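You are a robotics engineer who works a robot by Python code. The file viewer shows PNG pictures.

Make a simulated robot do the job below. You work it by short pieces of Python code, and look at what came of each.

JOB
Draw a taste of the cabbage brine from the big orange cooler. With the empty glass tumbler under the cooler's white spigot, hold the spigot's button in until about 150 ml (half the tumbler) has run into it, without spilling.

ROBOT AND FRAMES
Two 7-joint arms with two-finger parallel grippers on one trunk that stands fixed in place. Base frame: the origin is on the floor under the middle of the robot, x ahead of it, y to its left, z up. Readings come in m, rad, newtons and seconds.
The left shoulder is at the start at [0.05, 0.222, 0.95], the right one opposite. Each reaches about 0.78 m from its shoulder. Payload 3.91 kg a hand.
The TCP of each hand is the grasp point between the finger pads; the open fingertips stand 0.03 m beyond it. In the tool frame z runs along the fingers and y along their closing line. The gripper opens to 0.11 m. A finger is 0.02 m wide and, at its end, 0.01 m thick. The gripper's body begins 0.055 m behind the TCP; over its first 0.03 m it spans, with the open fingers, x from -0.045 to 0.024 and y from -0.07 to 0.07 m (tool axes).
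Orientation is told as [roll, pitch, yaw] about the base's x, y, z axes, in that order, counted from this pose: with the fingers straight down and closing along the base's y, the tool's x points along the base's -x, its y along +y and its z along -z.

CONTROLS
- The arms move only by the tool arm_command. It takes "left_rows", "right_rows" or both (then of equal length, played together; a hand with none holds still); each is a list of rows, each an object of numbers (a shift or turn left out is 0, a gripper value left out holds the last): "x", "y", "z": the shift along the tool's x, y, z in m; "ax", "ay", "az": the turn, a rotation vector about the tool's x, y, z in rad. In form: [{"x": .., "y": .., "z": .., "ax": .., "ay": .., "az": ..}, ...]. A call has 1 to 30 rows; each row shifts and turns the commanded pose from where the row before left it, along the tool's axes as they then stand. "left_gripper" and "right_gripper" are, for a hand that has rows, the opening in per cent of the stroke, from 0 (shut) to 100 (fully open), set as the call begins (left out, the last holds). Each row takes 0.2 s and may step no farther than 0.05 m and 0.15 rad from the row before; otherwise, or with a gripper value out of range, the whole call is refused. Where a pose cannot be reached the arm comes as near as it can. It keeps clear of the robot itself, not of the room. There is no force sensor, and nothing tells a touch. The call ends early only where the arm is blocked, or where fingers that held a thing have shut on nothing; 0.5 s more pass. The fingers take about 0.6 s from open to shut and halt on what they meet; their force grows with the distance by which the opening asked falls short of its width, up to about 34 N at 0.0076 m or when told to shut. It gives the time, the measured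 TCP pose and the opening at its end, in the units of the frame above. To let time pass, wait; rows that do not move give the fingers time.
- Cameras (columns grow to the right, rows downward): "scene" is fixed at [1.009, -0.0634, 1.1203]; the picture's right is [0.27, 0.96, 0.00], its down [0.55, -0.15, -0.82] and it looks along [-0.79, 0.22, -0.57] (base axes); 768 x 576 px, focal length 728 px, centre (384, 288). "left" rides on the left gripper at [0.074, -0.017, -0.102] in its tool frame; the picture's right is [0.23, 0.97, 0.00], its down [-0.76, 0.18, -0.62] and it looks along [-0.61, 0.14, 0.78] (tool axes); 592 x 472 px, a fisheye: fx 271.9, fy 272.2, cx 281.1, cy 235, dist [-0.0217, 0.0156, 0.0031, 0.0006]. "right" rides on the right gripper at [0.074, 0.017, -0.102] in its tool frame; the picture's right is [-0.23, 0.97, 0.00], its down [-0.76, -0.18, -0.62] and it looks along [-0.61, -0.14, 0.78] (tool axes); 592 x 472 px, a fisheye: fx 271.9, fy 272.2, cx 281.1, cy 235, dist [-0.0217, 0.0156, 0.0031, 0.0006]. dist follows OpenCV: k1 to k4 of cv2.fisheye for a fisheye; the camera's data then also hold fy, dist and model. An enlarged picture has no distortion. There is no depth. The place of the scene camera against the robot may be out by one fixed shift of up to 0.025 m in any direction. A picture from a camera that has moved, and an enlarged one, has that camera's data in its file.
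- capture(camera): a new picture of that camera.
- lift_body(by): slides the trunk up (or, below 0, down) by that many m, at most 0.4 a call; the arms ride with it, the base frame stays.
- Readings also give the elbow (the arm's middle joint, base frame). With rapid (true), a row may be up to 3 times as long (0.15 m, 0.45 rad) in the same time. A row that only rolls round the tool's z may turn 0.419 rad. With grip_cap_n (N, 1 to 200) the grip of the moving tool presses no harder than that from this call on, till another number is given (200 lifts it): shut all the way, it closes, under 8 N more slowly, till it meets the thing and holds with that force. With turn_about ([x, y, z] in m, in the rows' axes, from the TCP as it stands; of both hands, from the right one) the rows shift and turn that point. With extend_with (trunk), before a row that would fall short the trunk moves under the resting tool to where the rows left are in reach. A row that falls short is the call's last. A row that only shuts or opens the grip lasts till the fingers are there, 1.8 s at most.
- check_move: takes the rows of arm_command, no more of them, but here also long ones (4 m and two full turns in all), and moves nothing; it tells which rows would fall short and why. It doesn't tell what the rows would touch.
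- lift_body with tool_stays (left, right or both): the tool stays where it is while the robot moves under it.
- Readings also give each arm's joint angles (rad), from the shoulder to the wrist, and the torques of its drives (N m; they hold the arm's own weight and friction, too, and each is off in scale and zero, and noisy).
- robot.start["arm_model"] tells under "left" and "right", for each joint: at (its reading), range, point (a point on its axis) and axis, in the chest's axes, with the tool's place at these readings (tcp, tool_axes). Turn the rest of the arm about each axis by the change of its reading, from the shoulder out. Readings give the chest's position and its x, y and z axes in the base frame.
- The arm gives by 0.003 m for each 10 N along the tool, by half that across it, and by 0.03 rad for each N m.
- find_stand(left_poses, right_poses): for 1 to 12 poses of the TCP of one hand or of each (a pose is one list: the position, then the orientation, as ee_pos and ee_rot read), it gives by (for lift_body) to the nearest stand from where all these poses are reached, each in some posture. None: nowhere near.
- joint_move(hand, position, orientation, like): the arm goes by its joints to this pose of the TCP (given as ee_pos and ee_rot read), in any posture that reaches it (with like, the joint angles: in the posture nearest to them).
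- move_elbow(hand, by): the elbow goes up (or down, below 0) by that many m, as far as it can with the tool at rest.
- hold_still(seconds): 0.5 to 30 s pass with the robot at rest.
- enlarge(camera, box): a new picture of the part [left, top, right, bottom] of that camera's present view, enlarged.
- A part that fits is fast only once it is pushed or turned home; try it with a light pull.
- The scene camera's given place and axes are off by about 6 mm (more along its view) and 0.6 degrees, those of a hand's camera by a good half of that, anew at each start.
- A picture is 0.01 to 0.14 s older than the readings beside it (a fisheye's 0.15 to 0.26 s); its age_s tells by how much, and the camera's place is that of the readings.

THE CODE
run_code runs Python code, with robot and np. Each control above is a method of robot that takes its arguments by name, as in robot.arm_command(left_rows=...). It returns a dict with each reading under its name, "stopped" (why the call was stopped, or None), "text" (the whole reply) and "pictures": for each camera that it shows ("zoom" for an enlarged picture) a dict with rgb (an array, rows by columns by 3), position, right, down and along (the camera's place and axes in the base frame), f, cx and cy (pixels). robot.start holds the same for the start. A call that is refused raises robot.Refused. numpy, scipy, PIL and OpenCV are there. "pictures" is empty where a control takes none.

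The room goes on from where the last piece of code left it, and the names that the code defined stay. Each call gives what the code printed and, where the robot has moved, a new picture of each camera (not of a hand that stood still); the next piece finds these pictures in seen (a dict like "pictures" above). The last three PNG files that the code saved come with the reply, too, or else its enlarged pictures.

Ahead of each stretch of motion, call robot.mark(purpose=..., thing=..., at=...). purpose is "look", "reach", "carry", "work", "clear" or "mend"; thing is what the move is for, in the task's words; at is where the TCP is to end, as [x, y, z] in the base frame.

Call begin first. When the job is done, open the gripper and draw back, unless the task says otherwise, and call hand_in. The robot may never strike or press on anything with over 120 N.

Request:
begin()

```text
The code runs in /workdir/runs/start0.
time_s: 0.0
left_ee_pos: [0.4484, 0.2864, 0.9065]
left_ee_rot: [0.001, 0.0, 0.002]
left_grip_width: 0.1102
left_joint angles: [1.648, 0.92, -1.189, 1.635, 1.655, -2.011, 0.745]
left_joint torques: [13.08, -1.36, 6.01, -0.2, -0.02, -0.06, 0.01]
left_elbow: [0.2442, 0.4472, 0.9733]
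right_ee_pos: [0.4583, -0.0825, 0.8797]
right_ee_rot: [0.0, -0.001, -0.001]
right_grip_width: 0.1097
right_joint angles: [1.613, 0.403, -1.23, 1.545, -1.539, 1.927, -1.986]
right_joint torques: [12.79, -0.21, 3.98, 0.29, 0.06, 0.06, -0.06]
right_elbow: [0.3289, -0.3224, 0.9694]
trunk travel left (down, up): [-0.192, 0.291]
chest position: [0.0002, -0.0002, 0.9501]
chest axes: [[1.0, 0.0004, 0.0], [-0.0004, 1.0, 0.0], [0.0, 0.0, 1.0]]
at 0 s; pictures: scene, right, left
```

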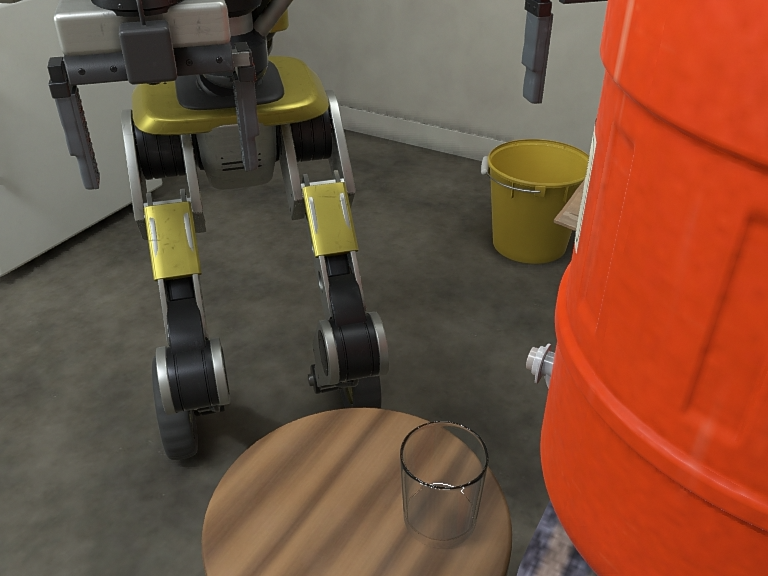

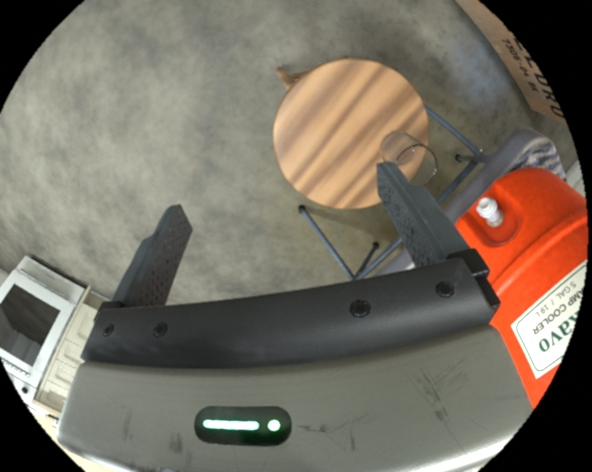

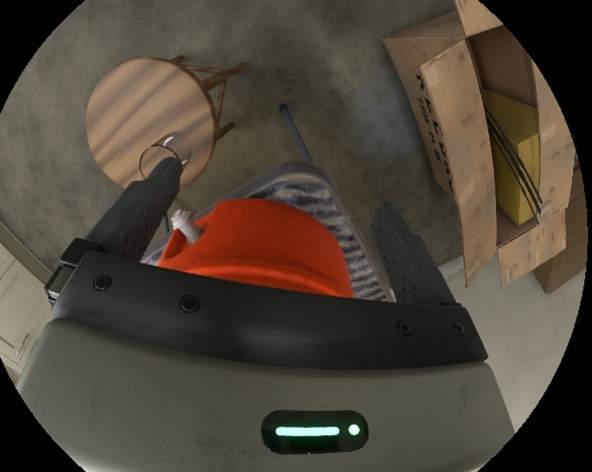

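```python
import json
print(robot.start.keys())
for k,v in robot.start['pictures'].items():
    print(k,{a:(b if a!='rgb' else b.shape) for a,b in v.items()})
print(json.dumps(robot.start['arm_model'],default=lambda x: np.asarray(x).tolist()))
z1=robot.enlarge(camera='scene',box=[490,310,610,410])
z2=robot.enlarge(camera='right',box=[445,170,545,250])
z3=robot.enlarge(camera='left',box=[135,185,235,265])
for z in (z1,z2,z3):
    for k,v in z['pictures'].items(): print(k,{a:(b if a!='rgb' else b.shape) for a,b in v.items()})
```

```text
dict_keys(['stopped', 'text', 'time_s', 'left_ee_pos', 'left_ee_rot', 'left_grip_width', 'left_joint angles', 'left_joint torques', 'left_elbow', 'right_ee_pos', 'right_ee_rot', 'right_grip_width', 'right_joint angles', 'right_joint torques', 'right_elbow', 'trunk travel left (down, up)', 'chest position', 'chest axes', 'pictures', 'arm_model'])
scene {'position': array([ 1.009 , -0.0634,  1.1203]), 'right': array([0.2676, 0.9635, 0.    ]), 'down': array([ 0.5531, -0.1536, -0.8188]), 'along': array([-0.7889,  0.2191, -0.5741]), 'f': 727.5, 'cx': 384.0, 'cy': 288.0, 'age_s': 0.022, 'rgb': (576, 768, 3)}
right {'position': array([ 0.3838, -0.0657,  0.9821]), 'right': array([2.270e-01, 9.739e-01, 8.000e-04]), 'down': array([ 0.7617, -0.178 ,  0.6231]), 'along': array([ 0.607 , -0.1408, -0.7821]), 'f': 271.9, 'cx': 281.1, 'cy': 235.0, 'fy': 272.2, 'dist': array([-0.0217,  0.0156,  0.0031,  0.0006]), 'model': 'fisheye', 'age_s': 0.23, 'rgb': (472, 592, 3)}
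left {'position': array([0.3769, 0.2688, 1.0078]), 'right': array([-2.273e-01,  9.738e-01,  5.000e-04]), 'down': array([0.7608, 0.1773, 0.6243]), 'along': array([ 0.6079,  0.1423, -0.7812]), 'f': 271.9, 'cx': 281.1, 'cy': 235.0, 'fy': 272.2, 'dist': array([-0.0217,  0.0156,  0.0031,  0.0006]), 'model': 'fisheye', 'age_s': 0.23, 'rgb': (472, 592, 3)}
{"left": {"at": [1.64811, 0.91944, -1.18822, 1.63572, 1.65387, -2.0101, 0.74473], "range": [[-1.15192, 2.96706], [-0.40143, 2.56563], [-2.56563, 2.56563], [0.03491, 2.51327], [-2.86234, 2.86234], [-2.00713, 2.00713], [-3.00197, 3.00197]], "point": [[0.05, 0.1578, 0.0], [0.05, 0.2222, 0.0], [0.104, 0.2932, 0.0042], [0.244, 0.4476, 0.0225], [0.3184, 0.4063, 0.0632], [0.4488, 0.2863, 0.1465], [0.4488, 0.2862, 0.0915]], "axis": [[0.0, -1.0, 0.0], [-0.0772, 0.0, 0.997], [-0.6045, -0.7952, -0.0468], [0.3676, -0.2263, -0.902], [-0.6659, 0.613, -0.4252], [-0.6774, -0.7356, 0.0004], [0.0003, 0.0003, 1.0]], "slides": [false, false, false, false, false, false, false], "tcp": [0.4487, 0.2862, -0.0435], "tool_axes": [[-1.0, -0.0005, 0.0003], [-0.0005, 1.0, -0.0003], [-0.0003, -0.0003, -1.0]]}, "right": {"at": [1.61321, 0.403, -1.23133, 1.54549, -1.53868, 1.92772, -1.98653], "range": [[-1.15192, 2.96706], [-0.40143, 2.56563], [-2.56563, 2.56563], [0.03491, 2.51327], [-2.86234, 2.86234], [-2.00713, 2.00713], [-3.00197, 3.00197]], "point": [[0.05, -0.1578, 0.0], [0.05, -0.2222, 0.0], [0.1321, -0.2572, 0.0035], [0.3306, -0.3216, 0.0186], [0.3837, -0.2509, 0.0514], [0.4578, -0.083, 0.1198], [0.4578, -0.083, 0.0648]], "axis": [[0.0, -1.0, 0.0], [0.0423, 0.0, -0.9991], [0.9191, -0.3921, 0.039], [-0.1704, -0.3064, 0.9365], [0.3785, 0.8572, 0.3493], [-0.9148, 0.4039, 0.0], [0.0, -0.0001, -1.0]], "slides": [false, false, false, false, false, false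, false], "tcp": [0.4578, -0.083, -0.0702], "tool_axes": [[-1.0, 0.0001, 0.0], [0.0001, 1.0, -0.0001], [0.0, -0.0001, -1.0]]}}
zoom {'position': array([ 1.009 , -0.0634,  1.1203]), 'right': array([0.2676, 0.9635, 0.    ]), 'down': array([ 0.5531, -0.1536, -0.8188]), 'along': array([-0.7889,  0.2191, -0.5741]), 'f': 4190.4, 'cx': -572.2, 'cy': -126.7, 'age_s': 0.022, 'rgb': (576, 768, 3)}
zoom {'position': array([ 0.3838, -0.0657,  0.9821]), 'right': array([2.270e-01, 9.739e-01, 8.000e-04]), 'down': array([ 0.7617, -0.178 ,  0.6231]), 'along': array([ 0.607 , -0.1408, -0.7821]), 'f': 718.2, 'cx': -498.7, 'cy': 399.8, 'age_s': 0.23, 'rgb': (592, 592, 3)}
zoom {'position': array([0.3769, 0.2688, 1.0078]), 'right': array([-2.273e-01,  9.738e-01,  5.000e-04]), 'down': array([0.7608, 0.1773, 0.6243]), 'along': array([ 0.6079,  0.1423, -0.7812]), 'f': 1357.6, 'cx': 824.5, 'cy': 353.0, 'age_s': 0.23, 'rgb': (592, 592, 3)}
at 0 s; pictures: 002_zoom.png, 003_zoom.png, 004_zoom.png
```

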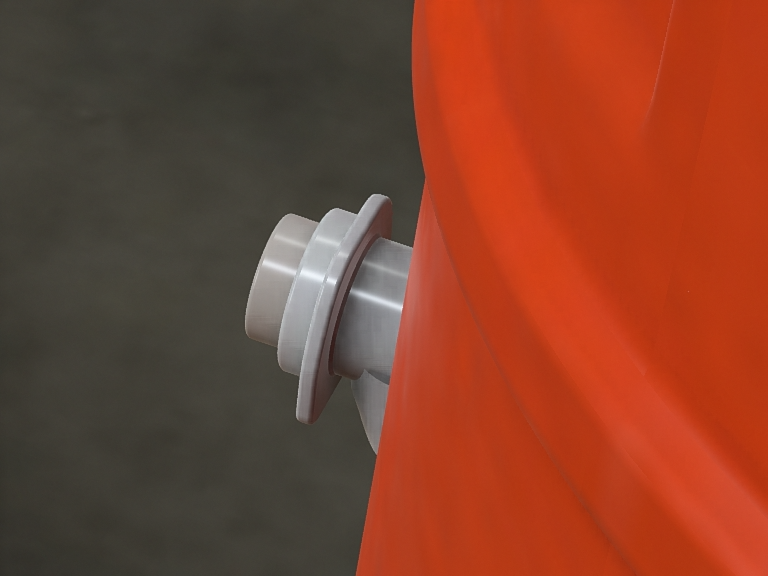

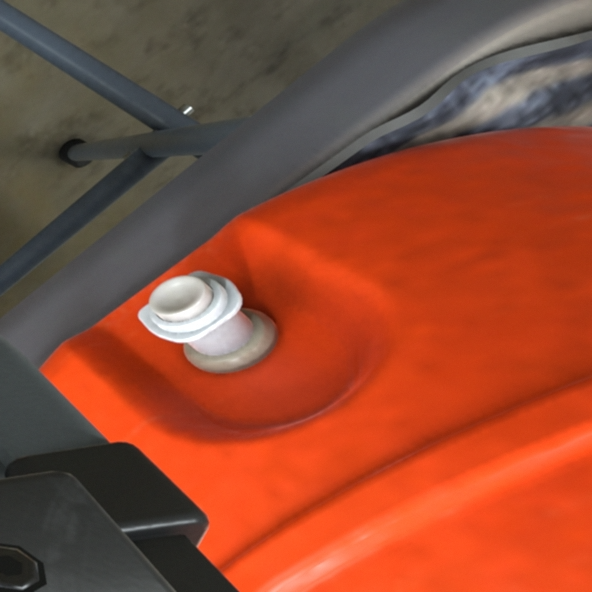

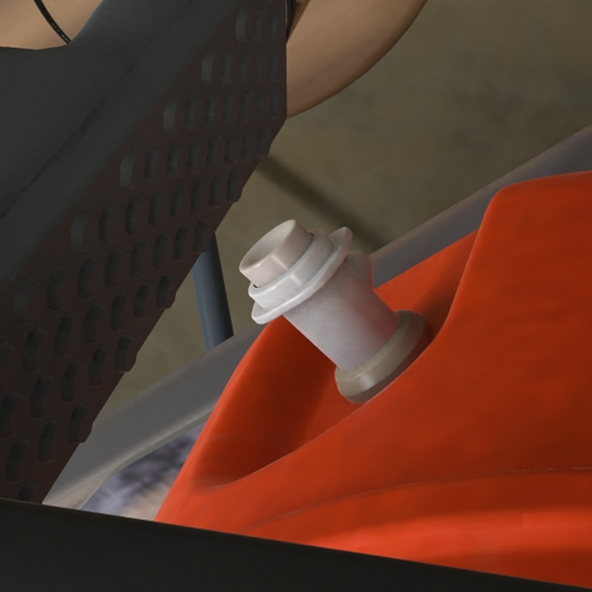

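```python
import cv2
from PIL import Image
from scipy.spatial.transform import Rotation as Rot
def ray(p,u,v):
    if p.get('model')=='fisheye':
        K=np.array([[p['f'],0,p['cx']],[0,p['fy'],p['cy']],[0,0,1.]])
        xd=(u-p['cx'])/p['f']; yd=(v-p['cy'])/p['fy']
        td=np.hypot(xd,yd); t=td; k=p['dist']
        for i in range(30):
            t=td/(1+k[0]*t**2+k[1]*t**4+k[2]*t**6+k[3]*t**8)
        d=np.array([np.sin(t)*xd/max(td,1e-9),np.sin(t)*yd/max(td,1e-9),np.cos(t)])
    else:
        d=np.array([(u-p['cx'])/p['f'],(v-p['cy'])/p['f'],1.])
    w=d[0]*np.array(p['right'])+d[1]*np.array(p['down'])+d[2]*np.array(p['along'])
    return np.array(p['position'],float),w/np.linalg.norm(w)
def proj(p,X):
    X=np.atleast_2d(X)-np.array(p['position'])
    x=X@np.array(p['right']);y=X@np.array(p['down']);z=X@np.array(p['along'])
    if p.get('model')=='fisheye':
        r=np.hypot(x,y);t=np.arctan2(r,z);k=p['dist']
        td=t*(1+k[0]*t**2+k[1]*t**4+k[2]*t**6+k[3]*t**8)
        return np.stack([p['cx']+p['f']*td*x/r,p['cy']+p['fy']*td*y/r],1)
    return np.stack([p['cx']+p['f']*x/z,p['cy']+p['f']*y/z],1)
def tri(rays):
    A=np.zeros((3,3));b=np.zeros(3)
    for o,d in rays:
        M=np.eye(3)-np.outer(d,d);A+=M;b+=M@o
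    X=np.linalg.solve(A,b)
    return X,[np.round((np.eye(3)-np.outer(d,d))@(X-o),4) for o,d in rays]
def onz(p,u,v,z):
    o,d=ray(p,u,v);return o+d*(z-o[2])/d[2]
S0=robot.start['pictures']
Zs,Zr,Zl=[z['pictures']['zoom'] for z in (z1,z2,z3)]
np.set_printoptions(precision=4,suppress=True)
print('btn',tri([ray(Zs,266,273),ray(Zr,177,296),ray(Zl,267,246)]))
print('btn rl',tri([ray(Zr,177,296),ray(Zl,267,246)]))
print('base rl',tri([ray(Zr,230,338),ray(Zl,382,355)]))
g1=robot.enlarge(camera='scene',box=[360,405,540,560])['pictures']['zoom']
g2=robot.enlarge(camera='right',box=[365,115,455,200])['pictures']['zoom']
g3=robot.enlarge(camera='left',box=[120,115,210,200])['pictures']['zoom']
```

```text
btn (array([0.5959, 0.1756, 0.7235]), [array([ 0.0005, -0.0017, -0.0015]), array([-0.0001,  0.002 ,  0.0017]), array([-0.0004, -0.0003, -0.0002])])
btn rl (array([0.5978, 0.1751, 0.7206]), [array([ 0.0005, -0.    ,  0.0004]), array([-0.0005,  0.    , -0.0004])])
base rl (array([0.6265, 0.2047, 0.721 ]), [array([ 0.0008, -0.    ,  0.0007]), array([-0.0008,  0.    , -0.0007])])
at 0 s; pictures: 005_zoom.png, 006_zoom.png, 007_zoom.png
```

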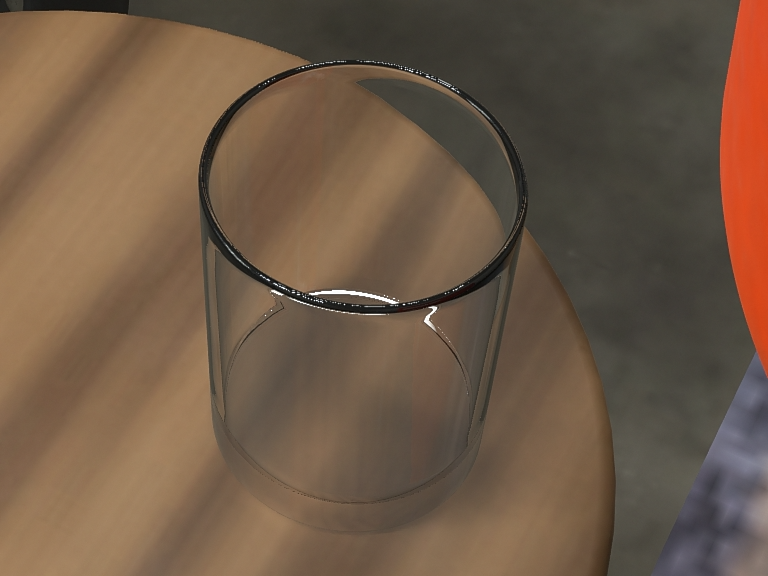

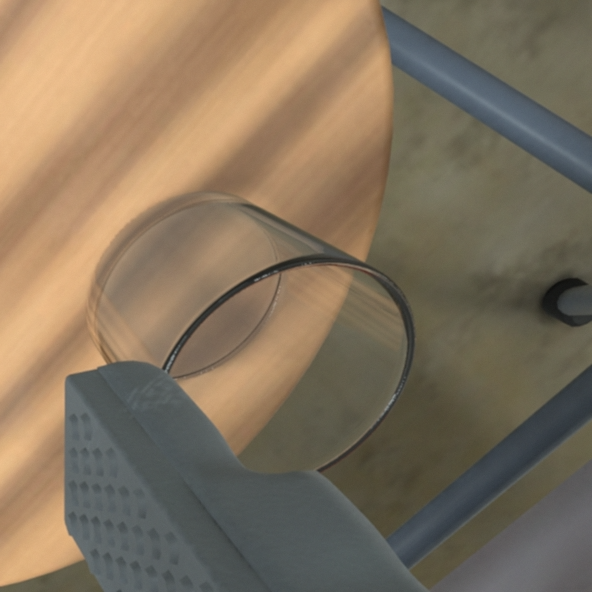

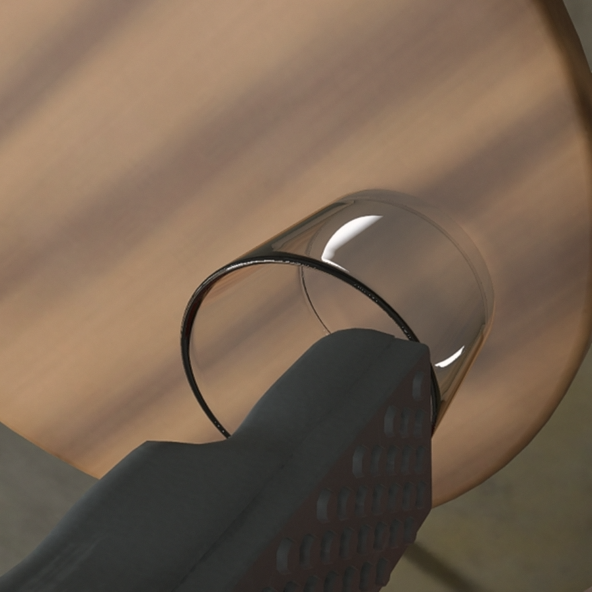

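```python
from scipy.optimize import least_squares
def fitcirc(obs,x0,fixz=None):
    def res(x):
        r=[]
        z=x[2] if fixz is None else fixz
        for p,pts in obs:
            for u,v in pts:
                P=onz(p,u,v,z); r.append(np.hypot(P[0]-x[0],P[1]-x[1])-x[3])
        return r
    s=least_squares(res,x0);return s.x,np.round(s.fun,4)
rim=[(g1,[(199,185),(215,122),(280,74),(355,59),(440,76),(505,130),(528,200),(505,264),(440,304),(370,315),(300,303),(230,262)]),
(g2,[(164,366),(195,316),(250,274),(320,255),(380,271),(410,310),(414,350),(396,402),(350,451)]),
(g3,[(228,438),(195,393),(181,340),(194,292),(230,263),(275,253),(330,263),(385,300),(415,335),(441,400)])]
print('rim',fitcirc(rim,[0.52,0.1,0.65,0.04]))
print('rim hands',fitcirc(rim[1:],[0.52,0.1,0.65,0.04]))
bot=[(g1,[(215,445),(240,492),(290,523),(350,534),(410,520),(455,490),(478,450)]),
(g2,[(87,310),(97,266),(135,217),(195,191),(230,194)]),
(g3,[(370,189),(420,197),(465,232),(490,280),(494,315)])]
print('bot',fitcirc(bot,[0.52,0.1,0.55,0.04]))
st=[(S0['scene'],[(202,535),(215,488),(250,445),(300,418),(360,407),(420,418),(490,468),(508,510),(511,545)]),
(S0['right'],[(274,135),(288,92),(320,66),(355,58),(395,70),(422,100),(429,130),(350,209),(310,199),(283,172)]),
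(S0['left'],[(86,120),(100,80),(145,58),(185,69),(210,100),(215,135),(205,165),(95,160),(115,183)])]
print('stool',fitcirc(st,[0.5,0.0,0.55,0.15]))
print('stool hands',fitcirc(st[1:],[0.5,0.0,0.55,0.15]))
for k in S0: Image.fromarray(S0[k]['rgb']).resize((S0[k]['rgb'].shape[1]*2,S0[k]['rgb'].shape[0]*2),Image.LANCZOS).save(f's0_{k}.png')
```

```text
rim (array([0.5847, 0.1099, 0.6158, 0.04  ]), array([-0.0013,  0.    ,  0.001 ,  0.0025,  0.0035,  0.0022,  0.0016,
        0.0017,  0.0005, -0.0001, -0.0003, -0.0001,  0.002 ,  0.0024,
        0.0016,  0.    , -0.0018, -0.0027, -0.0027, -0.002 , -0.002 ,
        0.0012,  0.0001, -0.001 , -0.0018, -0.0023, -0.0017, -0.0008,
       -0.0009, -0.0004,  0.0016]))
rim hands (array([0.0973, 0.1007, 0.9959, 0.3288]), array([-0.0009, -0.0003,  0.0003,  0.0008,  0.0008,  0.0006,  0.0002,
       -0.0004, -0.0011,  0.0008,  0.0003, -0.0002, -0.0006, -0.0007,
       -0.0007, -0.0004,  0.    ,  0.0004,  0.0011]))
bot (array([0.5859, 0.1093, 0.5281, 0.0357]), array([-0.0013, -0.    , -0.0002, -0.0003, -0.0007,  0.0001,  0.0008,
        0.0005,  0.0013,  0.0019,  0.0009, -0.0003, -0.0022, -0.0008,
       -0.0005, -0.0002,  0.0008]))
stool (array([0.5603, 0.0339, 0.5253, 0.1488]), array([ 0.0013,  0.0016,  0.0023,  0.0011,  0.0019,  0.0003,  0.0016,
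        0.0008,  0.0017,  0.0002,  0.0014,  0.0004,  0.0003, -0.0017,
       -0.0029, -0.0038, -0.0019, -0.0008, -0.    , -0.0042, -0.0037,
       -0.0036,  0.0011,  0.0029,  0.001 , -0.0015,  0.001 ,  0.003 ]))
stool hands (array([0.5622, 0.0332, 0.5209, 0.1494]), array([-0.0005,  0.0013,  0.0009,  0.0015,  0.0002, -0.0006, -0.0014,
       -0.0017, -0.0014, -0.0009, -0.002 , -0.0019, -0.0026,  0.0013,
        0.0025,  0.0003, -0.0022,  0.0028,  0.0042]))
at 0 s; pictures: s0_scene.png, s0_right.png, s0_left.png
```

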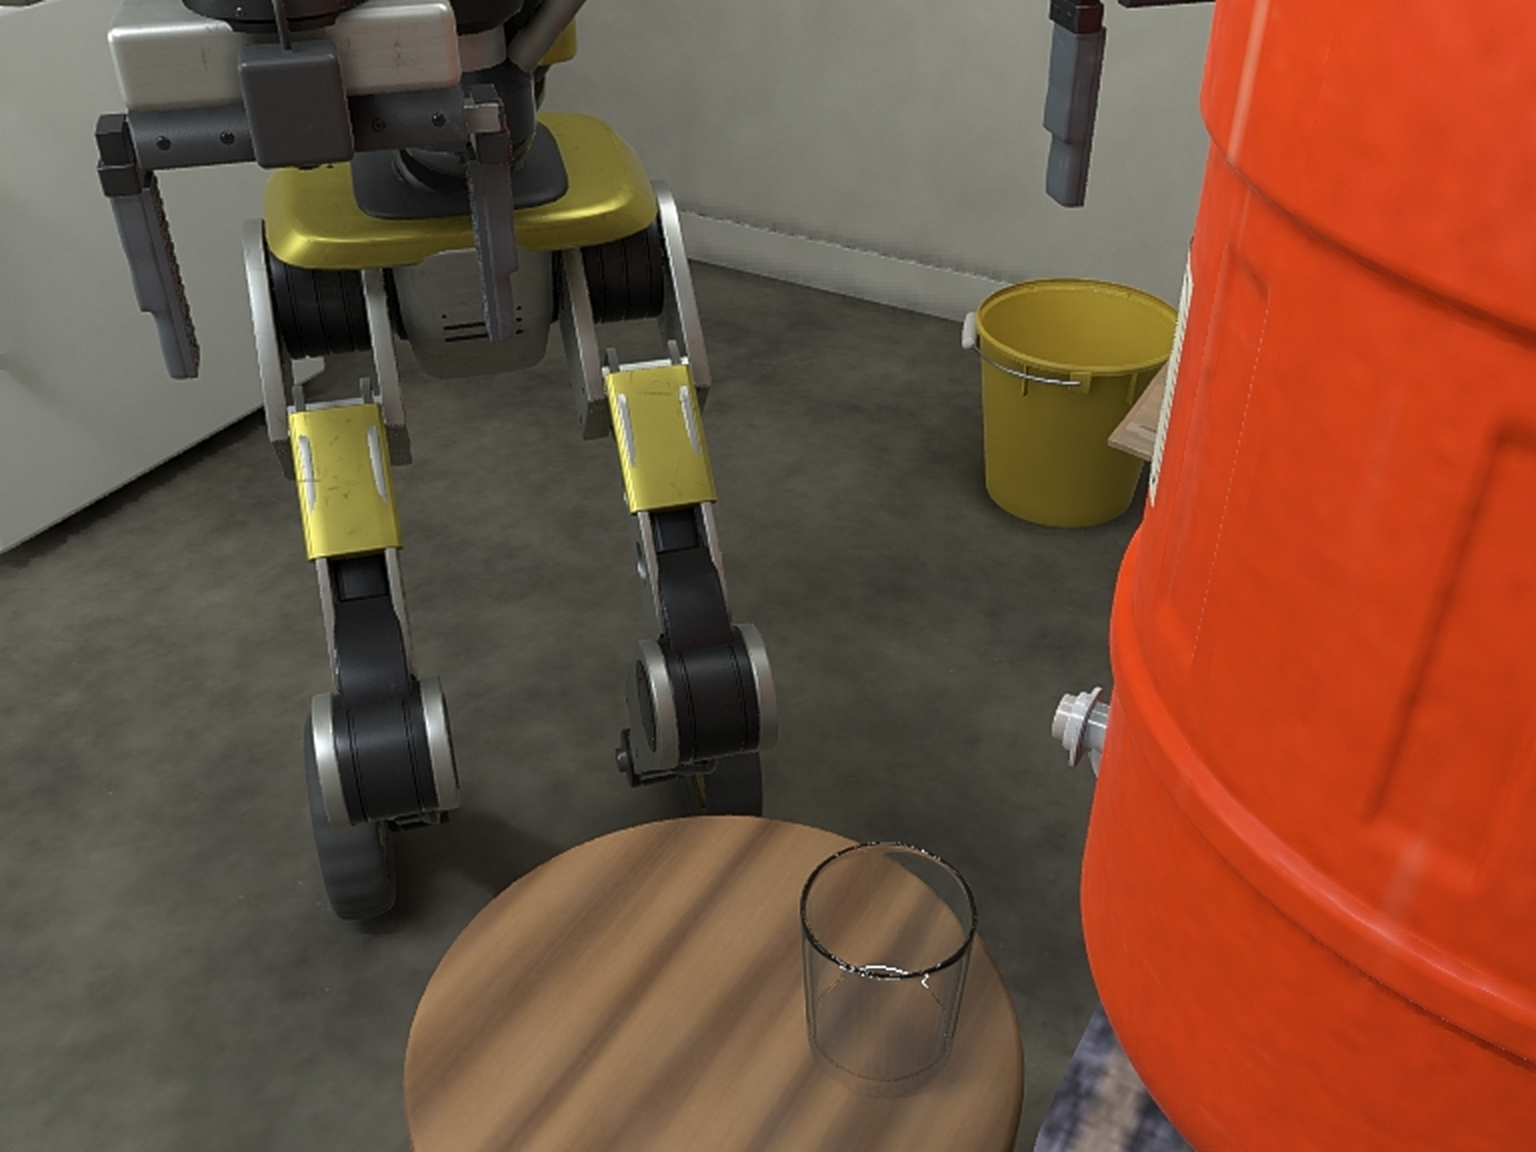

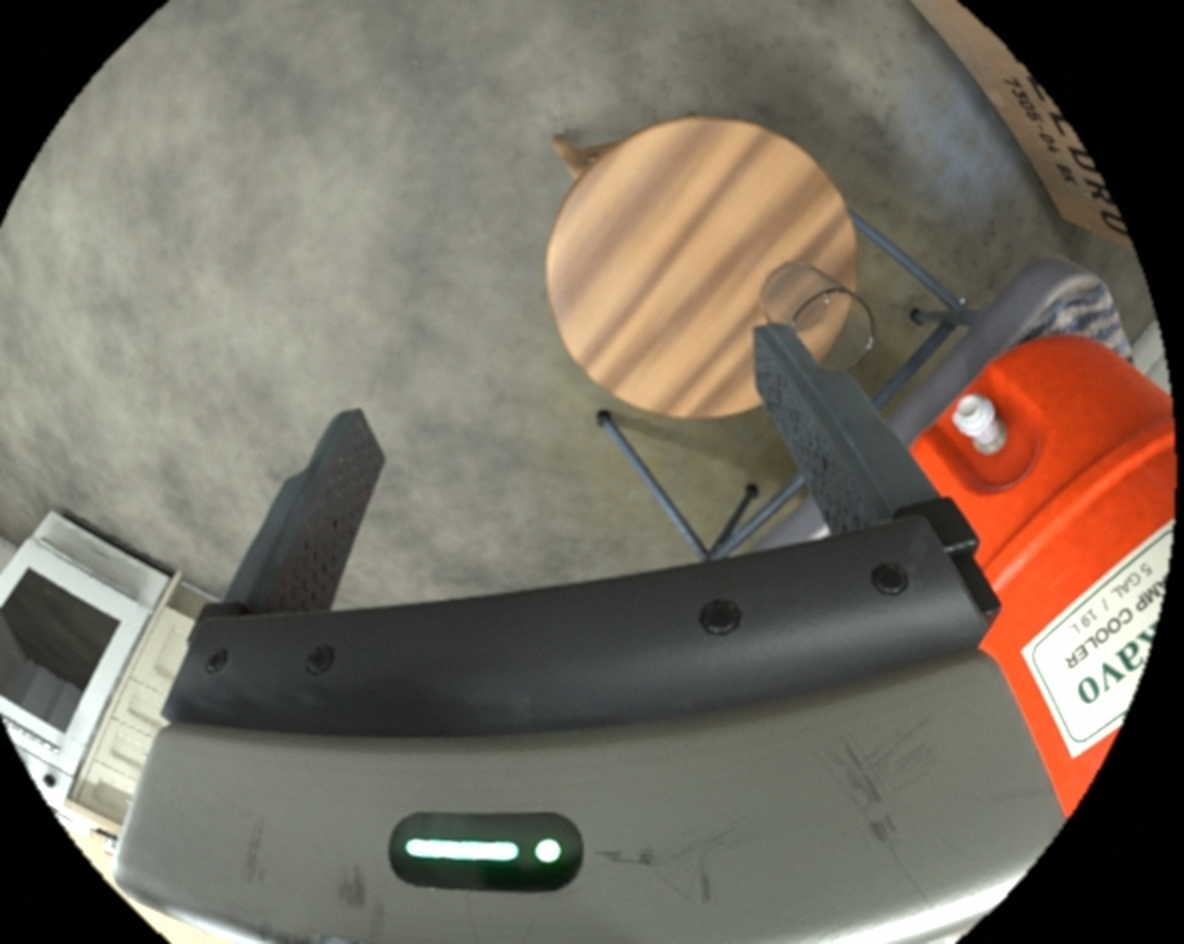

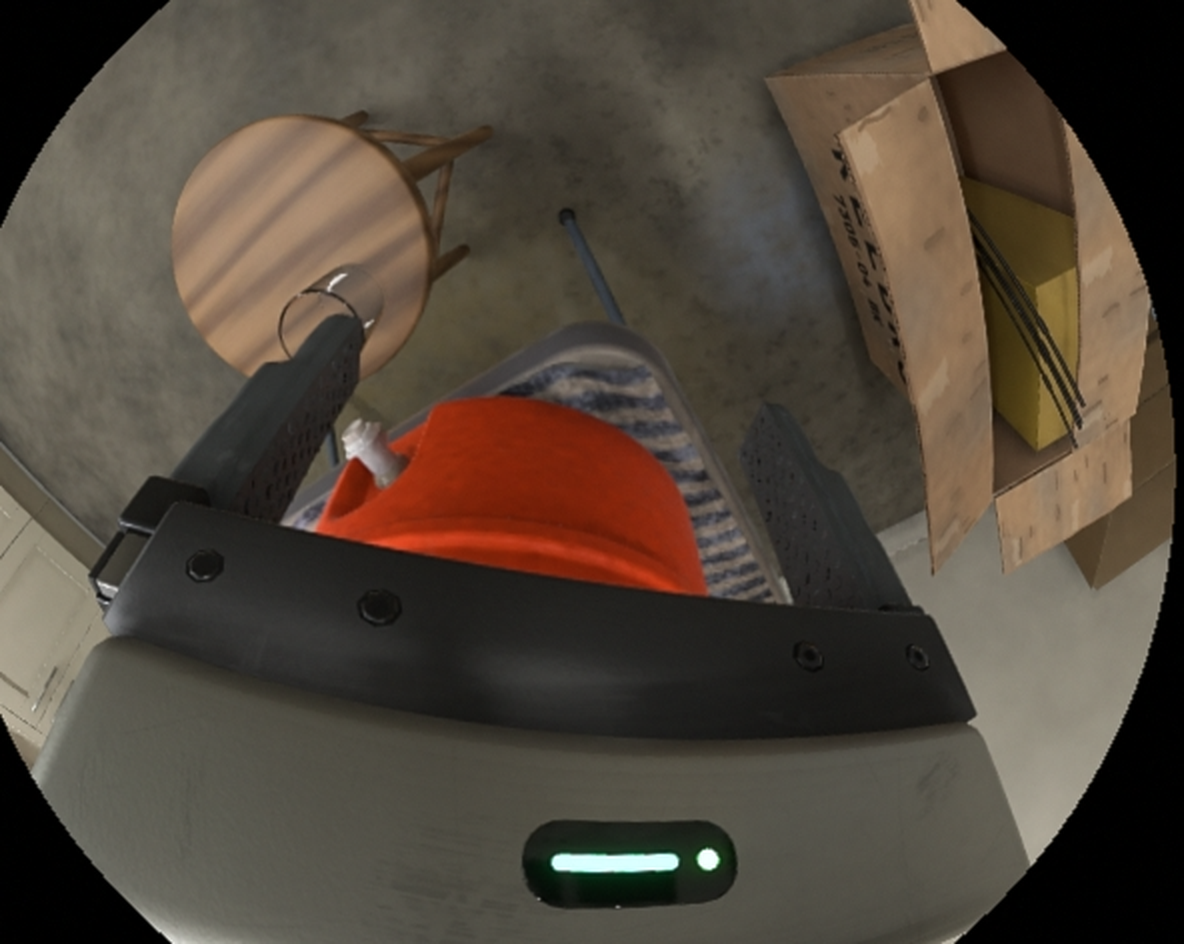

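```python
def plane(p,a,b):
    o,d1=ray(p,*a);_,d2=ray(p,*b);n=np.cross(d1,d2);n/=np.linalg.norm(n);return n,n@o
n1,c1=plane(Zr,(0,317),(405,0)); n2,c2=plane(Zl,(250,322),(592,125))
d=np.cross(n1,n2);d/=np.linalg.norm(d);print('edge dir',d,np.degrees(np.arctan2(d[1],d[0])))
B=np.array([0.597,0.175,0.722])
X=np.linalg.solve(np.array([n1,n2,d]),[c1,c2,d@B]);print(X,X-B)
for n in (n1,n2):
    h=np.cross(n,[0,0,1]);print(np.degrees(np.arctan2(h[1],h[0])))
e1=robot.enlarge(camera='right',box=[400,110,590,300])['pictures']['zoom']
e2=robot.enlarge(camera='left',box=[130,130,400,310])['pictures']['zoom']
e3=robot.enlarge(camera='left',box=[160,200,220,260])['pictures']['zoom']
```

```text
edge dir [-0.7064  0.7074  0.0249] 134.9607919786728
[0.6349 0.2166 0.6144] [ 0.0379  0.0416 -0.1076]
-46.50078431822569
-45.57521526515939
at 0 s; pictures: 008_zoom.png, 009_zoom.png, 010_zoom.png
```

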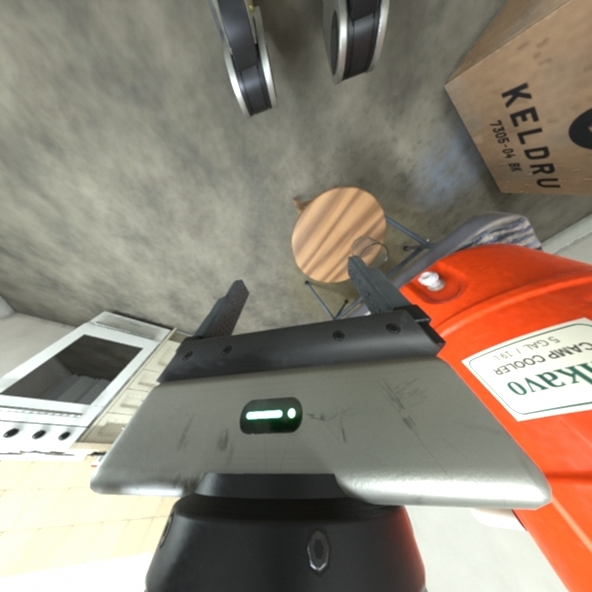

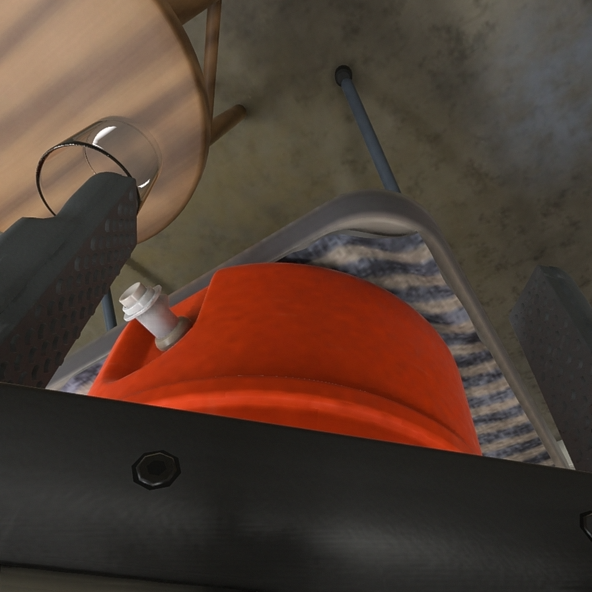

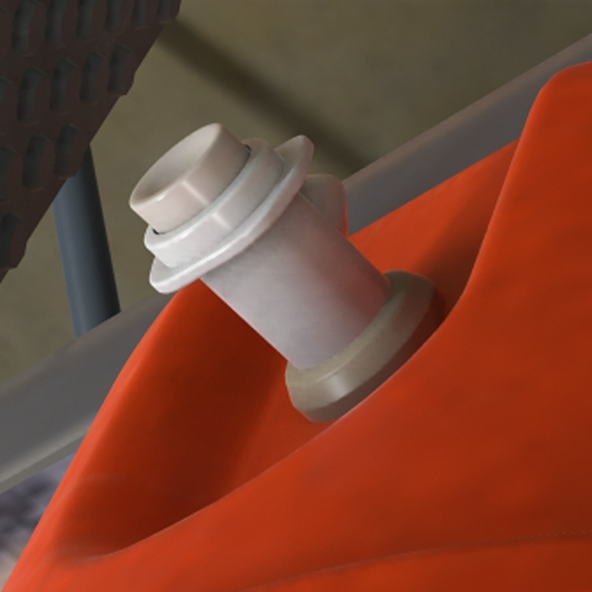

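```python
a=np.radians(44.5); n=np.array([np.cos(a),np.sin(a),0]); t=np.array([-np.sin(a),np.cos(a),0]); up=np.array([0,0,1.])
def loc(X): 
    X=np.asarray(X)-B; return np.array([X@n,X@t,X[2]])
X,r=tri([ray(Zr,240,213),ray(Zl,497,190)]);print('recess corner',X,loc(X),r)
X,r=tri([ray(S0['right'],540,138),ray(e2,410,232)]);print('table corner',X,loc(X),r)
def onplane(p,u,v,P,N):
    o,d=ray(p,u,v);return o+d*((P-o)@N)/(d@N)
for nm,p,pts in [('scene',Zs,[(266,273),(352,380),(378,455),(345,308),(303,423),(378,195)]),('left',e3,[(176,165),(325,200),(345,190),(365,345),(232,215)])]:
    for uv in pts: print(nm,uv,loc(onplane(p,*uv,B,t)))
for z in (0.60,0.62,0.64,0.66,0.68):
    print(z,'R outer',loc(onz(Zr,200,160,z))[0].round(4),'L outer',loc(onz(Zl,420,222,z))[0].round(4),'R inner',loc(onz(Zr,370,145,z))[0].round(4),'L inner',loc(onz(e2,300,250,z))[0].round(4),loc(onz(Zl,150,455,z))[0].round(4),'S',loc(onz(g1,700,470,z)),loc(onz(g1,755,353,z)),loc(onz(g1,657,574,z)))
# cooler silhouettes
for nm,p,uv in [('s',S0['scene'],(541,450)),('s',S0['scene'],(556,320)),('s',S0['scene'],(590,170)),('s',S0['scene'],(602,40)),('l',S0['left'],(350,280))]:
    o,d=ray(p,*uv); d2=d[:2]/np.linalg.norm(d[:2]); 
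    for L in (0.17,0.18,0.19):
        C=(B+n*L)[:2]; s=(C-o[:2])@d2
        print(nm,uv,L,'r',abs(d2[0]*(C-o[:2])[1]-d2[1]*(C-o[:2])[0]).round(4),'z',(o[2]+d[2]*s/np.linalg.norm(d[:2])).round(3))
```

```text
recess corner [0.5921 0.2255 0.6807] [ 0.0319  0.0394 -0.0413] [array([ 0.0021, -0.    ,  0.0014]), array([-0.0021,  0.    , -0.0014])]
table corner [0.5439 0.3669 0.643 ] [ 0.0966  0.1742 -0.079 ] [array([0.0042, 0.0001, 0.002 ]), array([-0.0042, -0.0001, -0.002 ])]
scene (266, 273) [ 0.0012 -0.      0.0055]
scene (352, 380) [ 0.0159  0.     -0.0084]
scene (378, 455) [ 0.0215 -0.     -0.0205]
scene (345, 308) [ 0.0132 -0.      0.0041]
scene (303, 423) [ 0.0099 -0.     -0.0195]
scene (378, 195) [ 0.0152 -0.      0.0257]
left (176, 165) [ 0.0007 -0.     -0.0003]
left (325, 200) [ 0.0258  0.     -0.0214]
left (345, 190) [ 0.0283  0.     -0.0275]
left (365, 345) [ 0.0431  0.     -0.0006]
left (232, 215) [ 0.0125 -0.     -0.001 ]
0.6 R outer 0.0717 L outer 0.0609 R inner 0.1395 L inner 0.0876 0.0891 S [ 0.045  -0.0622 -0.122 ] [ 0.0448 -0.0246 -0.122 ] [ 0.0463 -0.0924 -0.122 ]
0.62 R outer 0.0511 L outer 0.0534 R inner 0.1154 L inner 0.0788 0.0803 S [ 0.0481 -0.0774 -0.102 ] [ 0.0479 -0.0413 -0.102 ] [ 0.0494 -0.1065 -0.102 ]
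0.64 R outer 0.0306 L outer 0.0459 R inner 0.0913 L inner 0.07 0.0714 S [ 0.0513 -0.0927 -0.082 ] [ 0.0511 -0.058  -0.082 ] [ 0.0525 -0.1206 -0.082 ]
0.66 R outer 0.01 L outer 0.0385 R inner 0.0672 L inner 0.0613 0.0626 S [ 0.0544 -0.1079 -0.062 ] [ 0.0542 -0.0747 -0.062 ] [ 0.0556 -0.1347 -0.062 ]
0.68 R outer -0.0105 L outer 0.031 R inner 0.0431 L inner 0.0525 0.0537 S [ 0.0576 -0.1232 -0.042 ] [ 0.0574 -0.0914 -0.042 ] [ 0.0587 -0.1487 -0.042 ]
s (541, 450) 0.17 r 0.1425 z 0.662
s (541, 450) 0.18 r 0.1523 z 0.665
s (541, 450) 0.19 r 0.1621 z 0.667
s (556, 320) 0.17 r 0.1483 z 0.799
s (556, 320) 0.18 r 0.158 z 0.8
s (556, 320) 0.19 r 0.1678 z 0.802
s (590, 170) 0.17 r 0.1433 z 0.918
s (590, 170) 0.18 r 0.153 z 0.919
s (590, 170) 0.19 r 0.1628 z 0.92
s (602, 40) 0.17 r 0.1493 z 0.999
s (602, 40) 0.18 r 0.159 z 0.999
s (602, 40) 0.19 r 0.1688 z 1.0
l (350, 280) 0.17 r 0.1606 z 0.754
l (350, 280) 0.18 r 0.1585 z 0.745
l (350, 280) 0.19 r 0.1563 z 0.737
at 0 s; pictures: none, as the robot has not moved
```

```python
R0=np.diag([-1.,1,-1])
def Rm(rpy): return Rot.from_euler('xyz',rpy).as_matrix()@R0
def rpy(R): return Rot.from_matrix(R@R0.T).as_euler('xyz')
def ori(yaw,dn,roll=0): return Rm([0,-np.radians(90-dn),np.radians(yaw)])@Rot.from_euler('z',roll,degrees=True).as_matrix()
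AM=robot.start['arm_model']
def fk(h,q,chest):
    m=AM[h];R=np.eye(3);p=np.zeros(3);pts=[]
    for i in range(7):
        ax=np.array(m['axis'][i]);pt=np.array(m['point'][i])
        pts.append(R@pt+p+chest)
        Ri=Rot.from_rotvec(ax/np.linalg.norm(ax)*(q[i]-m['at'][i])).as_matrix()
        p=p+R@(pt-Ri@pt);R=R@Ri
    return R@np.array(m['tcp'])+p+chest,R@np.array(m['tool_axes']).T,np.array(pts)
def boxpts(lo,hi,st=0.006):
    g=np.stack(np.meshgrid(*[np.linspace(l,h,max(2,int((h-l)/st)+1)) for l,h in zip(lo,hi)],indexing='ij'),-1)
    m=np.ones(g.shape[:3],bool);m[1:-1,1:-1,1:-1]=False
    return g[m]
def hand(h,w):
    cy=0.017 if h=='right' else -0.017
    return np.vstack([boxpts((-.01,w/2,-.055),(.01,w/2+.014,.03)),boxpts((-.01,-w/2-.014,-.055),(.01,-w/2,.03)),
      boxpts((-.024,-.07,-.085),(.024,.07,-.055)),boxpts((-.047,-.022,-.105),(0,.022,-.055)),boxpts((-.032,-.065,-.12),(.032,.065,-.08)),
      boxpts((-.04,-.04,-.23),(.04,.04,-.12)),boxpts((.03,cy-.022,-.135),(.1,cy+.022,-.09))])
from scipy.spatial import cKDTree
HR=hand('right',0.076);HL=hand('left',0)
hold=B+n*0.003;hold[2]=0.622
for ry,rd in [(55,25),(60,25),(62,22)]:
    PR=HR@ori(ry,rd).T+hold;T=cKDTree(PR)
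    for ly,ld in [(25,30),(15,30),(25,40),(15,40),(10,35),(20,45)]:
        R=ori(ly,ld);tcp=B-R@np.array([-0.008,0.0,0.03]);PL=HL@R.T+tcp
        dd,ii=T.query(PL);k=dd.argmin()
        C=(B+n*0.18)[:2]
        print(ry,rd,ly,ld,'hand gap',dd.min().round(3),HL[k],'cooler gap',(np.linalg.norm(PL[HL[:,2]<-0.05][:,:2]-C,axis=1).min()-0.16).round(3))
G=np.array([0.585,0.11,0.58])
Rr=ori(60,25);Rl=ori(18,40)
print(robot.find_stand(left_poses=[list(B-Rl[:,2]*0.03)+list(rpy(Rl))],right_poses=[list(G)+list(rpy(Rr)),list(hold)+list(rpy(Rr)),list(G-Rr[:,2]*0.1)+list(rpy(Rr))])['text'])
```

```text
55 25 25 30 hand gap 0.003 [ 0.0555 -0.0327 -0.09  ] cooler gap 0.067
55 25 15 30 hand gap 0.013 [ 0.032 -0.065 -0.08 ] cooler gap 0.061
55 25 25 40 hand gap 0.002 [ 0.0745 -0.039  -0.09  ] cooler gap 0.053
55 25 15 40 hand gap 0.022 [ 0.01  -0.014  0.03 ] cooler gap 0.048
55 25 10 35 hand gap 0.022 [ 0.01  -0.014  0.03 ] cooler gap 0.051
55 25 20 45 hand gap 0.016 [ 0.0809 -0.039  -0.09  ] cooler gap 0.043
60 25 25 30 hand gap 0.006 [ 0.0491 -0.039  -0.09  ] cooler gap 0.067
60 25 15 30 hand gap 0.014 [ 0.032 -0.065 -0.08 ] cooler gap 0.061
60 25 25 40 hand gap 0.012 [ 0.0745 -0.039  -0.09  ] cooler gap 0.053
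60 25 15 40 hand gap 0.022 [ 0.01  -0.014  0.03 ] cooler gap 0.048
60 25 10 35 hand gap 0.022 [ 0.01  -0.014  0.03 ] cooler gap 0.051
60 25 20 45 hand gap 0.023 [ 0.01  -0.014  0.03 ] cooler gap 0.043
62 22 25 30 hand gap 0.013 [ 0.0555 -0.039  -0.09  ] cooler gap 0.067
62 22 15 30 hand gap 0.023 [ 0.032 -0.065 -0.08 ] cooler gap 0.061
62 22 25 40 hand gap 0.021 [ 0.0809 -0.039  -0.09  ] cooler gap 0.053
62 22 15 40 hand gap 0.025 [ 0.01  -0.014  0.03 ] cooler gap 0.048
62 22 10 35 hand gap 0.025 [ 0.01  -0.014  0.03 ] cooler gap 0.051
62 22 20 45 hand gap 0.026 [ 0.01  -0.014  0.03 ] cooler gap 0.043
by: -0.1
at 0 s; pictures: scene
```

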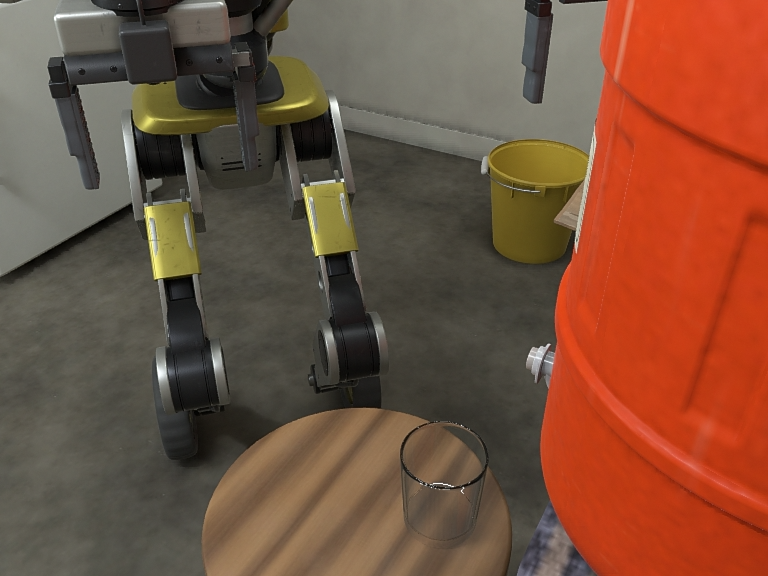

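```python
from scipy.spatial.transform import Slerp
from scipy.interpolate import CubicSpline, PchipInterpolator
def ik(h,p,R,q0,chest):
    lo,hi=np.array(AM[h]['range']).T
    def f(q):
        P,Q,_=fk(h,q,chest)
        return np.r_[(P-p)*10,Rot.from_matrix(Q@R.T).as_rotvec()*2,(q-q0)*0.02]
    s=least_squares(f,np.clip(q0,lo+1e-4,hi-1e-4),bounds=(lo,hi));return s.x,np.linalg.norm(s.fun[:6])
def ease(N): 
    u=np.arange(1,N+1)/N; return 0.5-0.5*np.cos(np.pi*u)
def bez(P,s):
    P=[np.array(p,float) for p in P]
    while len(P)>1: P=[(1-s)*a+s*b for a,b in zip(P[:-1],P[1:])]
    return P[0]
def path(P,Ra,Rb,N):
    sl=Slerp([0,1],Rot.from_matrix([Ra,Rb]))
    return [(bez(P,s),sl(min(s,1)).as_matrix()) for s in ease(N)]
def torows(p,R,poses):
    rows=[]
    for p2,R2 in poses:
        d=R.T@(p2-p);w=Rot.from_matrix(R.T@R2).as_rotvec()
        rows.append(dict(zip(['x','y','z','ax','ay','az'],map(float,np.r_[d,w]))));p,R=p2,R2
    return rows
def pose(r,h): return np.array(r[h+'_ee_pos']),Rm(r[h+'_ee_rot'])
Rr=ori(60,26)
ah=np.array([np.cos(np.radians(60)),np.sin(np.radians(60)),0])
for dz in (-0.12,-0.16):
    ch=np.array([0,0,0.95+dz]);print('dz',dz)
    p,R=pose(robot.start,'right');p=p+[0,0,dz];q=np.array(robot.start['right_joint angles'])
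    pre=G-ah*0.11+[0,0,0.025]
    for i,(pp,RR) in enumerate(path([p,pre],R,Rr,10)+[(G,Rr),(hold,Rr)]):
        q,e=ik('right',pp,RR,q,ch)
        if i%3==0 or i>9: print('R',q.round(2),round(e,4),fk('right',q,ch)[2][3])
    p,R=pose(robot.start,'left');p=p+[0,0,dz];q=np.array(robot.start['left_joint angles'])
    for i,(pp,RR) in enumerate(path([p,B-Rl[:,2]*0.03],R,Rl,10)):
        q,e=ik('left',pp,RR,q,ch)
        if i%3==0: print('L',q.round(2),round(e,4),fk('left',q,ch)[2][3])
```

```text
dz -0.12
R [ 1.6   0.41 -1.23  1.56 -1.56  1.9  -2.  ] 0.0 [ 0.3302 -0.3232  0.8458]
R [ 1.44  0.51 -1.24  1.78 -1.83  1.51 -2.25] 0.0001 [ 0.3173 -0.3517  0.8025]
R [ 1.16  0.61 -1.3   1.8  -2.13  0.79 -2.72] 0.0001 [ 0.2862 -0.3762  0.7326]
R [ 1.27  0.59 -1.63  1.64 -1.97  0.25 -3.  ] 0.0004 [ 0.2958 -0.3722  0.7521]
R [ 1.52  0.11 -2.12  1.15 -1.94 -0.08 -2.6 ] 0.0018 [ 0.3467 -0.2385  0.8038]
R [ 1.67 -0.19 -2.38  0.92 -1.95 -0.18 -2.19] 0.001 [ 0.3398 -0.1535  0.8458]
L [ 1.65  0.92 -1.19  1.65  1.64 -1.99  0.76] 0.0 [0.2446 0.4471 0.8522]
L [ 1.62  0.86 -1.22  1.75  1.39 -1.8   0.94] 0.0 [0.2588 0.4346 0.8462]
L [ 1.56  0.71 -1.33  1.81  0.93 -1.63  1.25] 0.0001 [0.2889 0.4008 0.8315]
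L [ 1.53  0.61 -1.41  1.78  0.7  -1.59  1.4 ] 0.0 [0.3051 0.3765 0.8221]
dz -0.16
R [ 1.61  0.41 -1.23  1.56 -1.56  1.9  -2.  ] 0.0 [ 0.3302 -0.323   0.8063]
R [ 1.47  0.51 -1.23  1.77 -1.81  1.53 -2.25] 0.0001 [ 0.3187 -0.35    0.7692]
R [ 1.2   0.61 -1.26  1.82 -2.08  0.86 -2.72] 0.0001 [ 0.2906 -0.376   0.7039]
R [ 1.32  0.62 -1.57  1.7  -1.92  0.34 -3.  ] 0.0005 [ 0.2962 -0.3779  0.7259]
R [ 1.54  0.18 -1.98  1.24 -1.6   0.05 -3.  ] 0.0237 [ 0.3458 -0.2568  0.7734]
R [ 1.55 -0.02 -1.88  1.04 -1.57  0.18 -3.  ] 0.0728 [ 0.3471 -0.1984  0.7788]
L [ 1.65  0.92 -1.19  1.64  1.64 -2.    0.76] 0.0 [0.2448 0.4469 0.8127]
L [ 1.64  0.84 -1.21  1.73  1.41 -1.83  0.93] 0.0 [0.2607 0.4321 0.8124]
L [ 1.62  0.69 -1.31  1.78  0.99 -1.67  1.22] 0.0 [0.2909 0.3972 0.8074]
L [ 1.61  0.6  -1.38  1.75  0.77 -1.63  1.35] 0.0 [0.3067 0.3735 0.8032]
at 0 s; pictures: none, as the robot has not moved
```

```python
def ik_e(h,p,R,q0,chest,j3):
    lo,hi=np.array(AM[h]['range']).T
    def f(q):
        P,Q,_=fk(h,q,chest)
        return np.r_[(P-p)*10,Rot.from_matrix(Q@R.T).as_rotvec()*2,(q[2]-j3)]
    s=least_squares(f,q0);return s.x,np.linalg.norm(s.fun)
for dz in (-0.13,-0.18):
  ch=np.array([0,0,0.95+dz])
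  for yaw,dn in [(60,26),(62,32)]:
    print('dz',dz,yaw,dn)
    for nm,pp in (('pre',pre),('G',G),('hold',hold)):
        for j3 in (-0.6,-1.0,-1.4):
            q,e=ik_e('right',pp,ori(yaw,dn),np.array([1.2,.4,j3,1.4,-2.3,.5,-2.6]),ch,j3)
            print(' ',nm,q.round(2),round(e,4),fk('right',q,ch)[2][3])
```

```text
dz -0.13 60 26
  pre [ 0.59  0.27 -0.6   1.66 -2.14  0.94 -3.58] 0.0 [ 0.2248 -0.2914  0.5884]
  pre [ 0.84  0.5  -1.    1.66 -2.    0.65 -3.36] 0.0 [ 0.2574 -0.3491  0.6472]
  pre [ 1.12  0.59 -1.4   1.66 -1.94  0.4  -3.15] 0.0 [ 0.2839 -0.3719  0.7112]
  G [ 0.73 -0.07 -0.6   1.17 -2.22  0.83 -3.75] 0.0 [ 0.2607 -0.1914  0.6112]
  G [ 0.92  0.11 -1.    1.17 -1.99  0.6  -3.55] 0.0 [ 0.2926 -0.2384  0.6472]
  G [ 1.14  0.2  -1.4   1.17 -1.76  0.37 -3.4 ] 0.0 [ 0.3197 -0.2609  0.6986]
  hold [ 0.9  -0.25 -0.6   0.94 -2.3   0.79 -3.7 ] 0.0 [ 0.2837 -0.1377  0.655 ]
  hold [ 1.05 -0.1  -1.    0.94 -2.02  0.61 -3.51] 0.0 [ 0.3109 -0.1751  0.6834]
  hold [ 1.24 -0.03 -1.4   0.94 -1.73  0.41 -3.38] 0.0 [ 0.3321 -0.1941  0.7274]
dz -0.13 62 32
  pre [ 0.64  0.25 -0.6   1.63 -2.16  1.08 -3.57] 0.0 [ 0.238  -0.2848  0.597 ]
  pre [ 0.89  0.47 -1.    1.63 -1.97  0.79 -3.37] 0.0 [ 0.2682 -0.3426  0.6561]
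  pre [ 1.17  0.57 -1.4   1.63 -1.83  0.53 -3.23] 0.0 [ 0.292  -0.3658  0.7212]
  G [ 0.79 -0.08 -0.6   1.13 -2.26  0.94 -3.73] 0.0 [ 0.2716 -0.1859  0.6237]
  G [ 0.97  0.09 -1.    1.13 -1.99  0.73 -3.55] 0.0 [ 0.3012 -0.2311  0.6594]
  G [ 1.18  0.17 -1.4   1.13 -1.71  0.5  -3.44] 0.0 [ 0.3256 -0.253   0.7101]
  hold [ 0.97 -0.27 -0.6   0.87 -2.31  0.9  -3.69] 0.0 [ 0.2931 -0.1319  0.6727]
  hold [ 1.11 -0.13 -1.    0.87 -1.99  0.73 -3.54] 0.0 [ 0.317  -0.1656  0.6996]
  hold [ 1.29 -0.07 -1.4   0.87 -1.64  0.54 -3.46] 0.0 [ 0.3348 -0.183   0.7407]
dz -0.18 60 26
  pre [ 0.68  0.29 -0.6   1.72 -2.14  1.03 -3.46] 0.0 [ 0.2453 -0.2955  0.5568]
  pre [ 0.94  0.52 -1.    1.72 -1.99  0.73 -3.25] 0.0 [ 0.2721 -0.3548  0.6216]
  pre [ 1.24  0.62 -1.4   1.72 -1.9   0.47 -3.07] 0.0 [ 0.2914 -0.3779  0.6897]
  G [ 0.8  -0.05 -0.6   1.26 -2.26  0.92 -3.63] 0.0 [ 0.2739 -0.1947  0.5749]
  G [ 0.99  0.14 -1.    1.26 -2.03  0.68 -3.41] 0.0 [ 0.3051 -0.2462  0.6173]
  G [ 1.23  0.23 -1.4   1.26 -1.82  0.44 -3.25] 0.0 [ 0.3287 -0.2703  0.6753]
  hold [ 0.97 -0.24 -0.6   1.01 -2.33  0.89 -3.58] 0.0 [ 0.2951 -0.1397  0.6215]
  hold [ 1.13 -0.08 -1.    1.01 -2.05  0.69 -3.39] 0.0 [ 0.3222 -0.1809  0.6552]
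  hold [ 1.34 -0.   -1.4   1.01 -1.75  0.48 -3.26] 0.0 [ 0.3404 -0.2017  0.7052]
dz -0.18 62 32
  pre [ 0.74  0.26 -0.6   1.68 -2.14  1.16 -3.46] 0.0 [ 0.2584 -0.288   0.5671]
  pre [ 0.99  0.49 -1.    1.68 -1.94  0.86 -3.28] 0.0 [ 0.2826 -0.3474  0.6315]
  pre [ 1.28  0.59 -1.4   1.68 -1.79  0.59 -3.16] 0.0 [ 0.299  -0.3708  0.7003]
  G [ 0.86 -0.07 -0.6   1.21 -2.27  1.04 -3.62] 0.0 [ 0.2847 -0.1888  0.5891]
  G [ 1.05  0.11 -1.    1.21 -1.99  0.8  -3.44] 0.0 [ 0.3132 -0.2381  0.6305]
  G [ 1.28  0.2  -1.4   1.21 -1.72  0.56 -3.33] 0.0 [ 0.3339 -0.2614  0.6874]
  hold [ 1.04 -0.26 -0.6   0.93 -2.32  0.99 -3.59] 0.0 [ 0.3039 -0.1338  0.6408]
  hold [ 1.2  -0.12 -1.    0.93 -1.99  0.81 -3.44] 0.0 [ 0.3271 -0.1707  0.6724]
  hold [ 1.39 -0.04 -1.4   0.93 -1.64  0.6  -3.36] 0.0 [ 0.342  -0.1897  0.7187]
at 0 s; pictures: none, as the robot has not moved
```

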